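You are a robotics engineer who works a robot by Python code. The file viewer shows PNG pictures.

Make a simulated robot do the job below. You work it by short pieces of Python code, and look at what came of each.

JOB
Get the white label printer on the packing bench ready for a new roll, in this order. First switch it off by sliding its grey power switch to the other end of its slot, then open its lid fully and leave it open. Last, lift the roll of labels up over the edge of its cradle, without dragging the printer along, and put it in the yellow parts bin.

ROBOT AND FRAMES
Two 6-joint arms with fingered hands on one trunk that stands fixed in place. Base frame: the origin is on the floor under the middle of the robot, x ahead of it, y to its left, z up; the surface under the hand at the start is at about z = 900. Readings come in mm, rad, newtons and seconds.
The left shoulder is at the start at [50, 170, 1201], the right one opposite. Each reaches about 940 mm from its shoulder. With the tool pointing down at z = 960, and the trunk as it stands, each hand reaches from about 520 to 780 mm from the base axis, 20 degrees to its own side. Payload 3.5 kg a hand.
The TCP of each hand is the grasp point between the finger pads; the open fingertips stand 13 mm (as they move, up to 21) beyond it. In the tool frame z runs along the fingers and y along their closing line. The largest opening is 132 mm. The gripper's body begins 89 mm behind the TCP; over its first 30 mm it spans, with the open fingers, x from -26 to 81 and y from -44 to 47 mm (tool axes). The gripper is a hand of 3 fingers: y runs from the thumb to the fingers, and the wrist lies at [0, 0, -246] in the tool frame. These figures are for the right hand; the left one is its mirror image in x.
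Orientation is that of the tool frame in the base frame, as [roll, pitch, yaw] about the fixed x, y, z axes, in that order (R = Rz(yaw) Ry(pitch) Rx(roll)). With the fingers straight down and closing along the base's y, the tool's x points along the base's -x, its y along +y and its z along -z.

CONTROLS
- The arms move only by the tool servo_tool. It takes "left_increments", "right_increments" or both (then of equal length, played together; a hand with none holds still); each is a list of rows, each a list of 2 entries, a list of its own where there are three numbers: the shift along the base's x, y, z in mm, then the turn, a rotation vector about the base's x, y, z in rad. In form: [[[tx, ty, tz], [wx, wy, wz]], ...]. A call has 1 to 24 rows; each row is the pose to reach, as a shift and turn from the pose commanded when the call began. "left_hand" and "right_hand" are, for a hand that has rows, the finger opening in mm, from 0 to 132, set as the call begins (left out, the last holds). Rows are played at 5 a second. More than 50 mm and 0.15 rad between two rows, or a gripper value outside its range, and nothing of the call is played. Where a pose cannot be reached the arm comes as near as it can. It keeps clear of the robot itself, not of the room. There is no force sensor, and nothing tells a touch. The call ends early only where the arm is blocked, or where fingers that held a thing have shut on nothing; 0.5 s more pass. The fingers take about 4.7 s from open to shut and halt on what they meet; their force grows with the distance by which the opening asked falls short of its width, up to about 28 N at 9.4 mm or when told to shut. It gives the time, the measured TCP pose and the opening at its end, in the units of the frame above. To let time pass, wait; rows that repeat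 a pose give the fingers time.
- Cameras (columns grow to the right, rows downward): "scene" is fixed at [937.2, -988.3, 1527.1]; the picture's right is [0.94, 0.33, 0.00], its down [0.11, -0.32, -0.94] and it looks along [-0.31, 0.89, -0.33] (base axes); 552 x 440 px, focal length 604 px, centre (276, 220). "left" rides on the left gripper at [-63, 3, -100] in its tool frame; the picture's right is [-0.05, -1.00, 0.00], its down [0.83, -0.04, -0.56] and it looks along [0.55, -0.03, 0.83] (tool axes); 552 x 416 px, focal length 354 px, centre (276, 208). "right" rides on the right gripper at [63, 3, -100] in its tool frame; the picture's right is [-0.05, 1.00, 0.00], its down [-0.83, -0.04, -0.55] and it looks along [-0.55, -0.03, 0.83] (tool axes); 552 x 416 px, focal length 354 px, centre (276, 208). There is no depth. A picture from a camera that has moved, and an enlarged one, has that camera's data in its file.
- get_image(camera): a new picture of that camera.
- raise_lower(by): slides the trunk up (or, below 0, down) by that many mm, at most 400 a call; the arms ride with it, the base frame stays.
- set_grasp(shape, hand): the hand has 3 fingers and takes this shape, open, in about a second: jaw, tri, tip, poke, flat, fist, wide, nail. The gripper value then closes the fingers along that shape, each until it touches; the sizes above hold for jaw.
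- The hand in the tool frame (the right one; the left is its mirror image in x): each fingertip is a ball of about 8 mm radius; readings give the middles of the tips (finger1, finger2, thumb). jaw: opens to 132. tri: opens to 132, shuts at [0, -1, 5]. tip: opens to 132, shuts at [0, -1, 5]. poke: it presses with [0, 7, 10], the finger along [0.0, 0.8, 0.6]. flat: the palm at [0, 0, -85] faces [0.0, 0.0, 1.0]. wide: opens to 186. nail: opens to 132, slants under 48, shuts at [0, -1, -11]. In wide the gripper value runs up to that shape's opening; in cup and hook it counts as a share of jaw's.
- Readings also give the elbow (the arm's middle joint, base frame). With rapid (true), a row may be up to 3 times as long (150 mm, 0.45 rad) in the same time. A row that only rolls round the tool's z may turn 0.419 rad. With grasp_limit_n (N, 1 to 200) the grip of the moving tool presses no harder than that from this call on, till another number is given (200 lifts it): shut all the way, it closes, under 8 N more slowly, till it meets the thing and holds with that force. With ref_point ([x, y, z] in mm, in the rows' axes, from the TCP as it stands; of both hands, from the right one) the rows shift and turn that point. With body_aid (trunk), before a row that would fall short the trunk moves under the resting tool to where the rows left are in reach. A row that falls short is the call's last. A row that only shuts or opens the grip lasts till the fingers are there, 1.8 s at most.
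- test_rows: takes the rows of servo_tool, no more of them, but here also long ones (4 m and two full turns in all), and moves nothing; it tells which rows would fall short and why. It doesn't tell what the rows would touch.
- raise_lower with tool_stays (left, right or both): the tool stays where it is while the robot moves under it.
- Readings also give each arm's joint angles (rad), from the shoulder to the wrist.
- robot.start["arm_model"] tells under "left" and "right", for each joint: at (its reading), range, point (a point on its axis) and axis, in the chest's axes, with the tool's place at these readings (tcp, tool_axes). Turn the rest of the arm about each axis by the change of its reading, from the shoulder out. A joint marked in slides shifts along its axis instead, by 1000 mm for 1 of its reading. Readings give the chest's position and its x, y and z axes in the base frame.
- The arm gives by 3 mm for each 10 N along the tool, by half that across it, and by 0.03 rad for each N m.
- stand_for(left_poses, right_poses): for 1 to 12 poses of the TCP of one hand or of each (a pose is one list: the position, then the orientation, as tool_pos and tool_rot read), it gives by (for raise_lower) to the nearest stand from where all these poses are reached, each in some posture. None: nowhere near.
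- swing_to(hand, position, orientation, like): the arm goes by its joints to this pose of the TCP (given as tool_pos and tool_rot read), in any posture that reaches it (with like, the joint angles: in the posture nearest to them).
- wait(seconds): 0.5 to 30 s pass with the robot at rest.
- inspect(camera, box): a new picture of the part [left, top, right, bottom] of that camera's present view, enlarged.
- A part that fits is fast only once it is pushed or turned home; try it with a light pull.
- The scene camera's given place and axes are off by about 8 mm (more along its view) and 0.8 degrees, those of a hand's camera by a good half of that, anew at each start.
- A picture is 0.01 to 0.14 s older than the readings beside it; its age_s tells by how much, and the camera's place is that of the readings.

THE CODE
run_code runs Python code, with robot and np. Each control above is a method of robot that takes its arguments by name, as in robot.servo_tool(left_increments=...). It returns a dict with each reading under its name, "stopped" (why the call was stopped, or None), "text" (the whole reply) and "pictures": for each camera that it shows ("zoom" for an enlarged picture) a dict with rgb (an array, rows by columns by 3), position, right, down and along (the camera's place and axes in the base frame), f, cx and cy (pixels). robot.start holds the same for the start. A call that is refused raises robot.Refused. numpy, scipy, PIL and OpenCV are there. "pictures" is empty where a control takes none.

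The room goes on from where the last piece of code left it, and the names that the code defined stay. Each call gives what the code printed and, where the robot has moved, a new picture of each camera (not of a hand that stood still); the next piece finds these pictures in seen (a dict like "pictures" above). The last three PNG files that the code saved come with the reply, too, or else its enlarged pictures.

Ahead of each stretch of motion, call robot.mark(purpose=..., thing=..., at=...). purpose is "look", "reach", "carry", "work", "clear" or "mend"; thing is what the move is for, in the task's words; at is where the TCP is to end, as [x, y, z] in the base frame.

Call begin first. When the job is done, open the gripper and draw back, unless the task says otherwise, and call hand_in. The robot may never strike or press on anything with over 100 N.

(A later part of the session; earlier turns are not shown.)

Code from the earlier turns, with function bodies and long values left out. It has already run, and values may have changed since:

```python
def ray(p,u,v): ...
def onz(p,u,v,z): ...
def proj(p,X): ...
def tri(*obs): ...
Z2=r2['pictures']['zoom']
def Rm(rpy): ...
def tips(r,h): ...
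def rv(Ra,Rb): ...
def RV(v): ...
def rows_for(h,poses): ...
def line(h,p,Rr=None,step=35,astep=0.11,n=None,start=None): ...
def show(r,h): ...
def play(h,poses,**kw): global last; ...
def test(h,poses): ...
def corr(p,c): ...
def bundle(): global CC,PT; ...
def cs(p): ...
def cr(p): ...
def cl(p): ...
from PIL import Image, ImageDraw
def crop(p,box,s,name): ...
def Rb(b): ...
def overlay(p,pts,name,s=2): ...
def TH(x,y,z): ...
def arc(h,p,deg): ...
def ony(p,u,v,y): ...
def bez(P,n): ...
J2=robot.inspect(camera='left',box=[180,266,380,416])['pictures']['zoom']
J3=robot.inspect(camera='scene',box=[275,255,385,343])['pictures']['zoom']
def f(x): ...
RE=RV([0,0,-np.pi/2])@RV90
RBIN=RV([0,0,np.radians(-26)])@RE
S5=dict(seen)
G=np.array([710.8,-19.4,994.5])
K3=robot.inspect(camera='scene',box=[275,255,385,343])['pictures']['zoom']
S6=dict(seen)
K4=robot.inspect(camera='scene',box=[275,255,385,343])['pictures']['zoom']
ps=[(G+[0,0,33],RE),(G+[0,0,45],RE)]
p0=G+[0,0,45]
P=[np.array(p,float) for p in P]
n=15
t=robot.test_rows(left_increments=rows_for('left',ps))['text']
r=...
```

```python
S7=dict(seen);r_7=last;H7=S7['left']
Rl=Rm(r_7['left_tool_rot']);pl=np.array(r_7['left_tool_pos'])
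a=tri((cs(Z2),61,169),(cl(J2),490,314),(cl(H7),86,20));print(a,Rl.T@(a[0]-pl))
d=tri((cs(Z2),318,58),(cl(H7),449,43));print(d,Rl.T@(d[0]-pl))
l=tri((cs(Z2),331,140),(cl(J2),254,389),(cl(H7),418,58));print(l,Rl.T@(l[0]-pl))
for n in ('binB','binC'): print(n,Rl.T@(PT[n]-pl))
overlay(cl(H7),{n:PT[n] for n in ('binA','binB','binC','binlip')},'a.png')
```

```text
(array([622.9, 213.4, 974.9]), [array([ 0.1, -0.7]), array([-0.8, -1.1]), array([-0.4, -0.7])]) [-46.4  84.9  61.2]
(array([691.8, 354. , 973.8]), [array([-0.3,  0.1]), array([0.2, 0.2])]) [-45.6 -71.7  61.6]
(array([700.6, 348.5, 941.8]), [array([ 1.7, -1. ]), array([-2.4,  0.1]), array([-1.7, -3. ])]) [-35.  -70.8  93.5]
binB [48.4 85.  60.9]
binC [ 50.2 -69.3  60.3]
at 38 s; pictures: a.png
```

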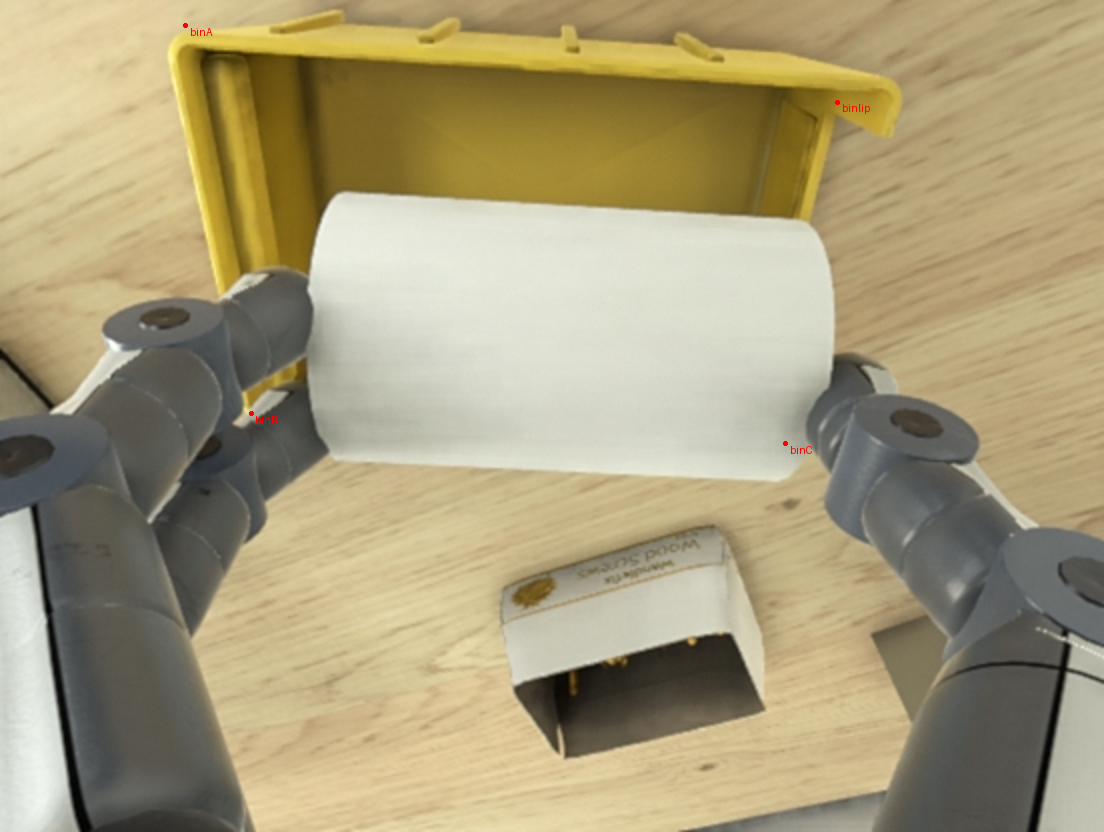

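```python
robot.mark(purpose='carry',thing='roll of labels, set down in the yellow parts bin',at=[702.5,268.5,956])
Bp=np.array([704,267.3,0])
r=play('left',[(Bp+[0,0,z],RBIN) for z in (1026,1012,996,981,969,961,957,954.5)]);print(tips(r,'left'))
M2=robot.inspect(camera='scene',box=[290,200,420,304])['pictures']['zoom']
overlay(cs(M2),{n:PT[n] for n in ('binA','binB','binC','binlip')},'c.png')
import cv2
def edge_rows(p):
    g=p['rgb'].astype(float).min(2)[:,270:300].mean(1);d=np.diff(g);return 80+np.argmax(d[80:115]),220+np.argmin(d[220:255])
print(edge_rows(S6['left']),edge_rows(H7),edge_rows(robot.get_image(camera='left')['pictures']['left']))
```

```text
t 40.2 stopped None left [702.2, 266.0, 956.3] [3.137, 0.009, -0.451] w 83.2 [[-11.4, 49.2, 5.9], [12.2, 50.0, 5.2], [-0.7, -52.2, 3.4]] q [0.147, 1.576, 0.0, 0.239, -0.002, -1.585, -2.169] chest [1.2, 0.5, 1201.0]
[[670.4 226.7 950.7]
 [691.3 215.7 951.2]
 [724.3 313.3 952.7]]
(np.int64(102), np.int64(236)) (np.int64(102), np.int64(235)) (np.int64(105), np.int64(235))
at 40 s; pictures: scene, left, c.png
```

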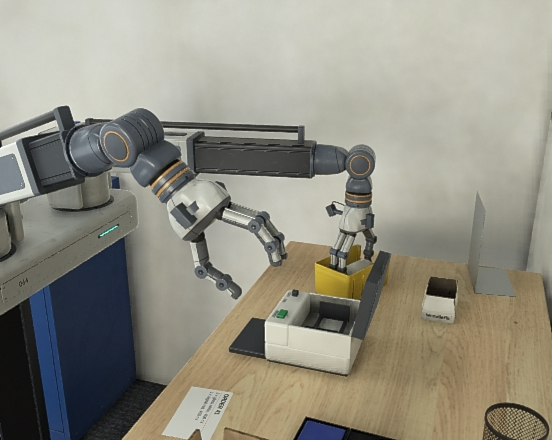

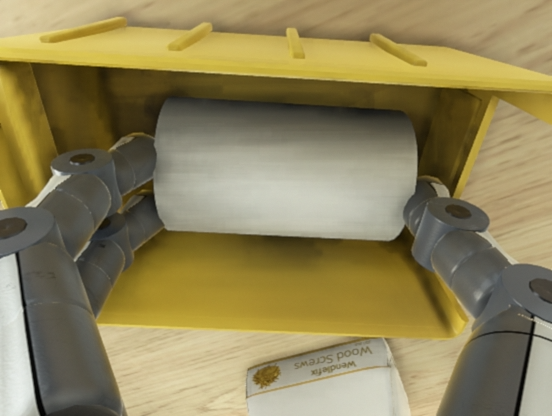

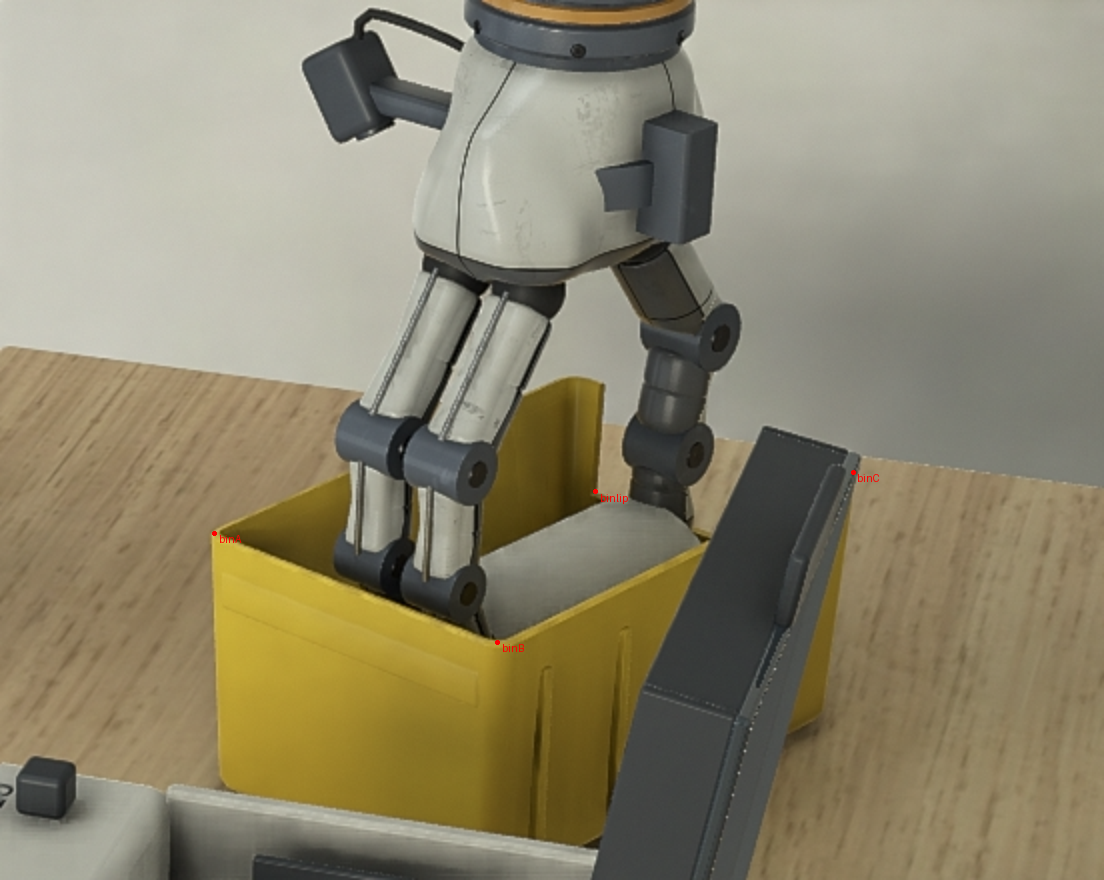

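```python
robot.mark(purpose='clear',thing='roll of labels, left in the yellow parts bin',at=[660,265,1130])
r=play('left',[(Bp+[0,0,953.5],RBIN)],left_hand=96)
if r['left_gripper_width']>92:
    r=play('left',[(Bp+d,RBIN) for d in ([0,0,959],[0,0,971],[0,0,989],[0,0,1012],[-4,0,1040],[-12,0,1070],[-24,-1,1097],[-36,-2,1118],[-44,-2,1130])])
N1=robot.inspect(camera='scene',box=[220,225,420,385])['pictures']['zoom']
overlay(cs(N1),{n:PT[n] for n in ('binA','binB','pl_rf','pl_rb','wall_fl','green2')},'c.png')
N2=robot.inspect(camera='scene',box=[275,255,385,343])['pictures']['zoom']
overlay(cs(N2),{'lid':ony(cs(J3),909/2,264/2,-91),'knob':onz(cs(J3),169/2,367/2,996)},'b.png')
```

```text
t 40.9 stopped None left [700.8, 265.4, 955.7] [3.139, 0.009, -0.451] w 88.5 [[-12.1, 52.1, 6.0], [11.5, 52.2, 5.8], [0.6, -55.1, 3.7]] q [0.145, 1.573, 0.0, 0.239, -0.002, -1.581, -2.168] chest [1.0, 0.5, 1201.1]
at 41 s; pictures: scene, left, c.png, b.png
```

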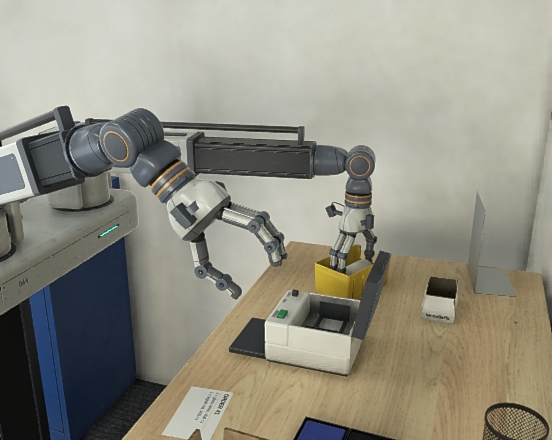

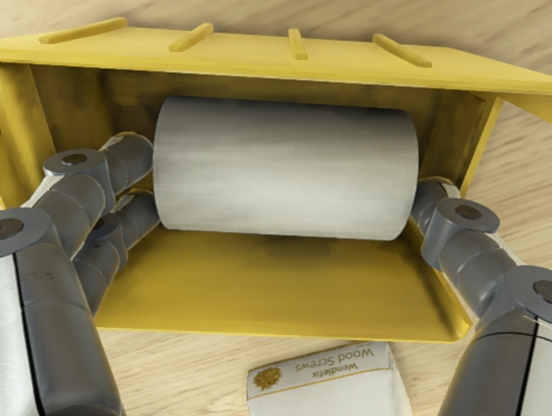

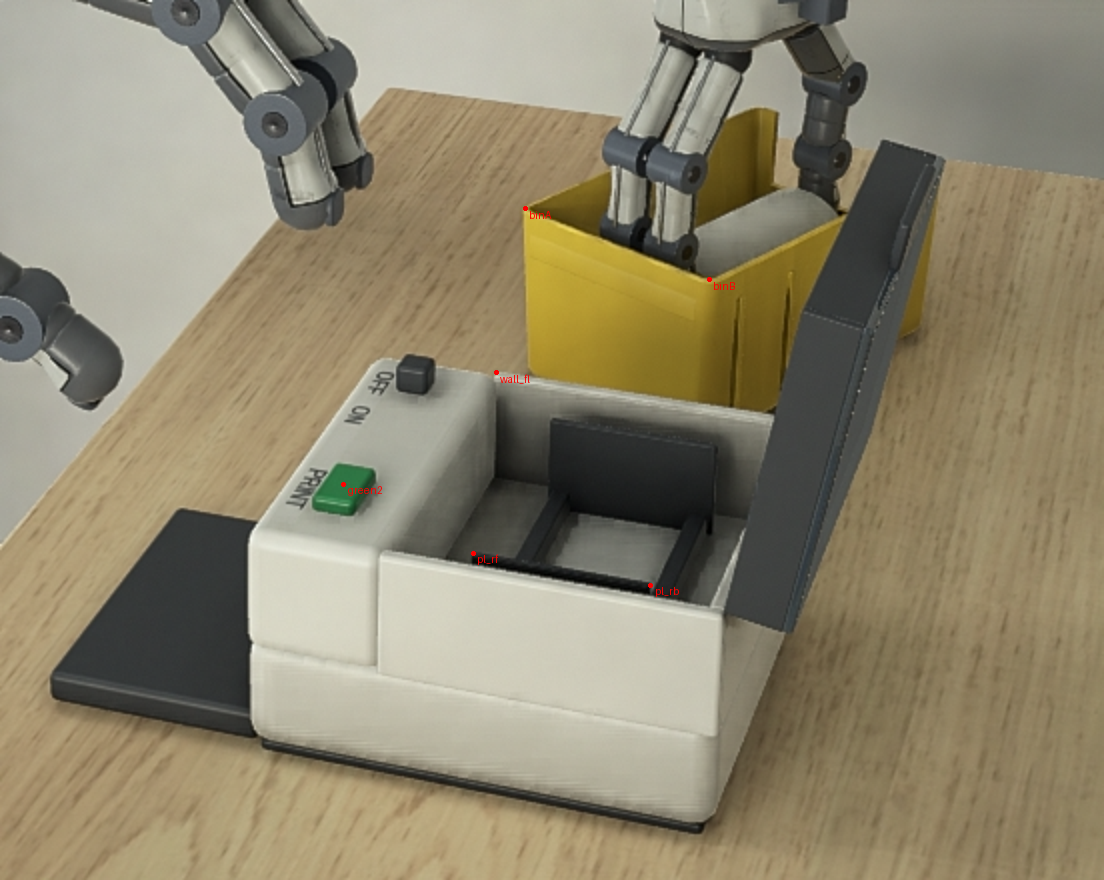

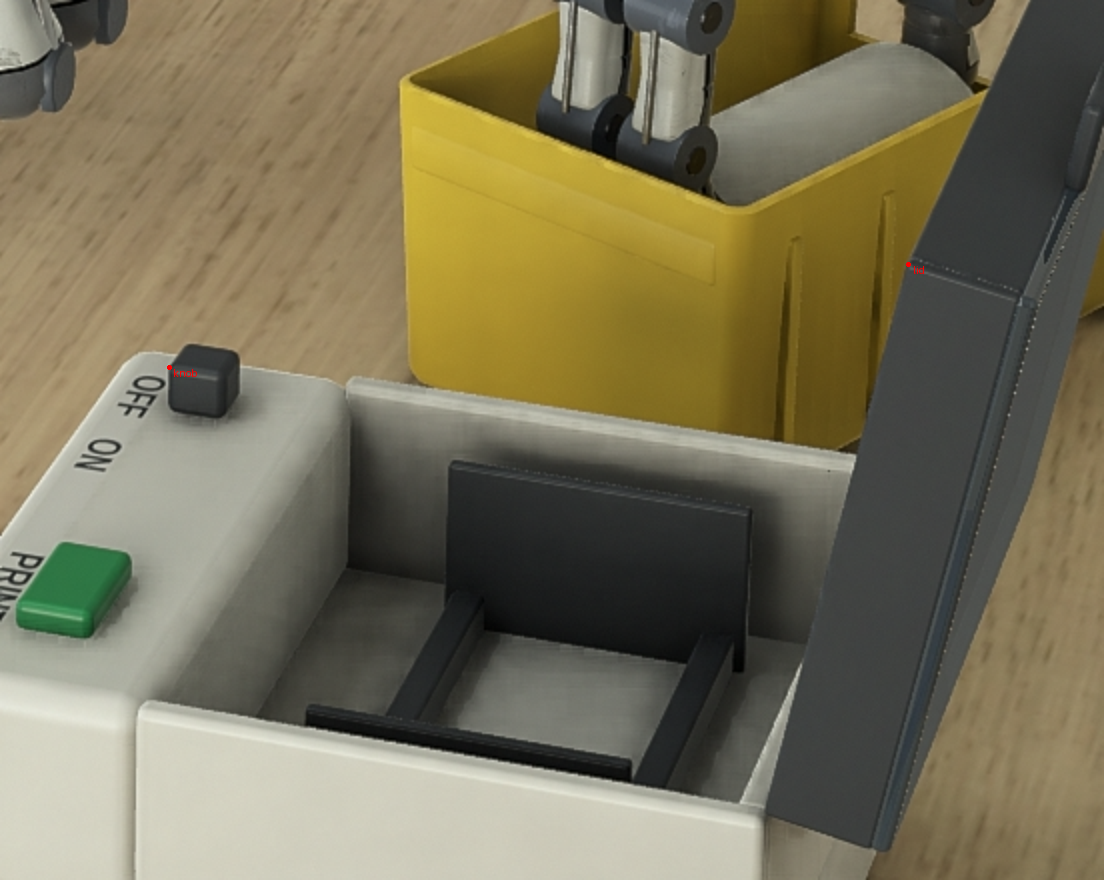

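```python
print(robot.test_rows(left_increments=[[[0,0,0],[0,0,0]]])['text'])
Q=robot.get_image(camera='left')['pictures']['left']
im=np.concatenate([S5['left']['rgb'][110:270],Q['rgb'][110:270],H7['rgb'][110:270]],0)
Image.fromarray(im).resize((1104,960),Image.BICUBIC).save('a.png')
```

```text
every row is in reach
left fingertips at the last pose, as now bent (base frame): [[668.0, 224.0, 949.0], [689.0, 213.0, 949.0], [727.0, 318.0, 950.0]]
at 41 s; pictures: scene, a.png
```

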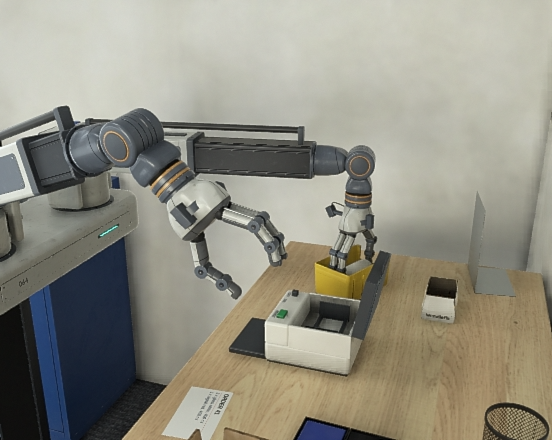

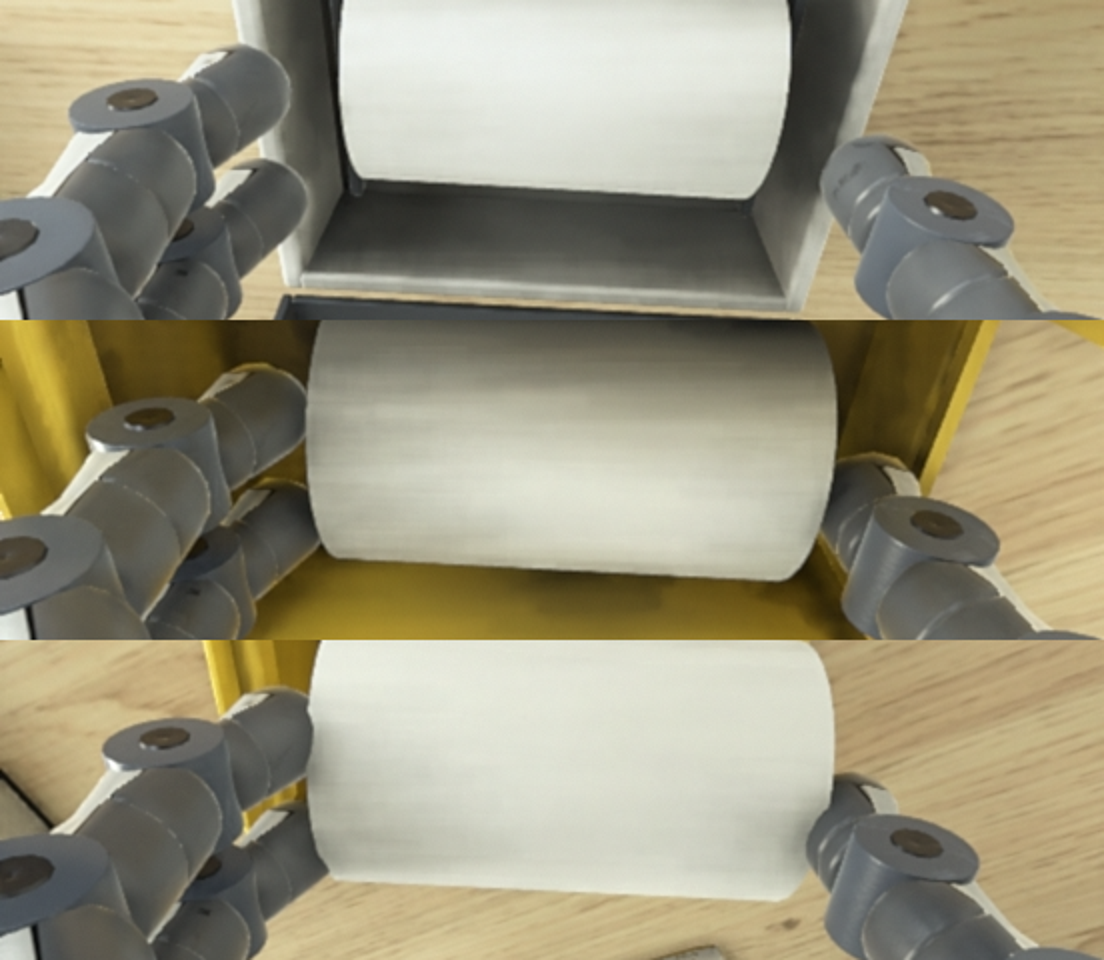

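```python
robot.mark(purpose='clear',thing='roll of labels, left in the yellow parts bin',at=[640,265,1140])
r=play('left',[(Bp+d,RBIN) for d in ([0,0.5,954.5],[0,0.5,957],[0,0.5,963],[0,0.5,975],[0,0.5,993],[0,0.5,1012])],left_hand=100)
if r['left_gripper_width']>92:
    r=play('left',[(Bp+d,RBIN) for d in ([-4,0,1034],[-13,0,1060],[-27,-1,1087],[-42,-2,1111],[-56,-2,1130],[-64,-2,1140])],left_hand=132)
N1=robot.inspect(camera='scene',box=[220,225,420,385])['pictures']['zoom']
overlay(cs(N1),{n:PT[n] for n in ('binA','binB','pl_rf','pl_rb','wall_fl','green2')},'c.png')
```

```text
t 42.7 stopped None left [701.5, 265.8, 1012.9] [3.137, 0.009, -0.451] w 99.3 [[-12.0, 56.8, 5.8], [11.3, 56.5, 5.8], [0.3, -58.3, 4.4]] q [0.147, 1.662, 0.0, 0.243, -0.002, -1.67, -2.169] chest [1.1, 0.5, 1201.0]
t 44.5 stopped None left [637.0, 264.3, 1142.5] [3.137, 0.009, -0.451] w 130.2 [[-11.7, 72.4, 5.4], [11.7, 72.9, 5.2], [0.5, -74.9, 3.9]] q [0.159, 1.878, 0.0, 0.206, -0.002, -1.887, -2.182] chest [1.0, 0.5, 1201.0]
at 45 s; pictures: scene, left, c.png
```

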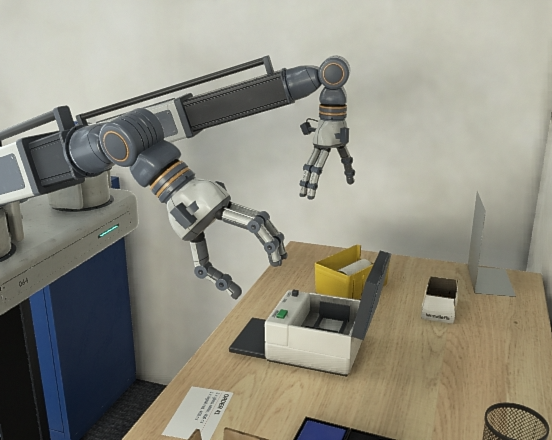

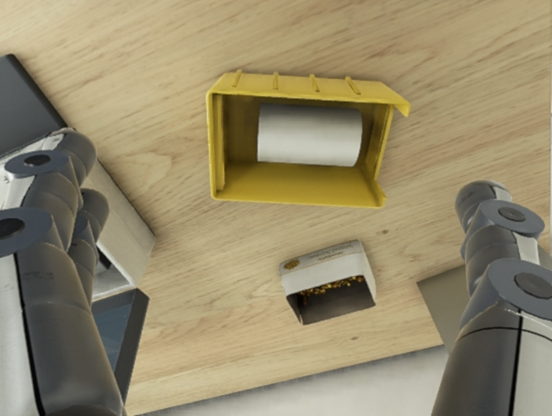

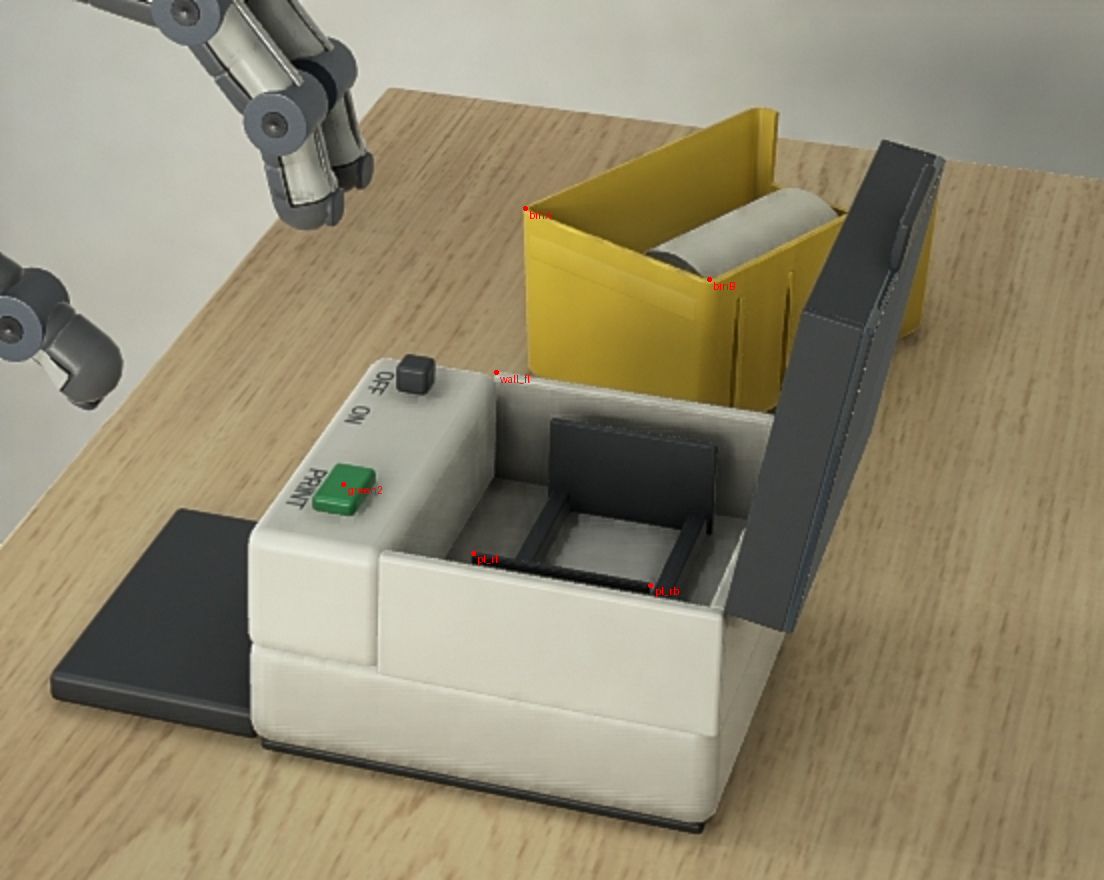

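Request:
hand_in()

```text
Handed in.
```

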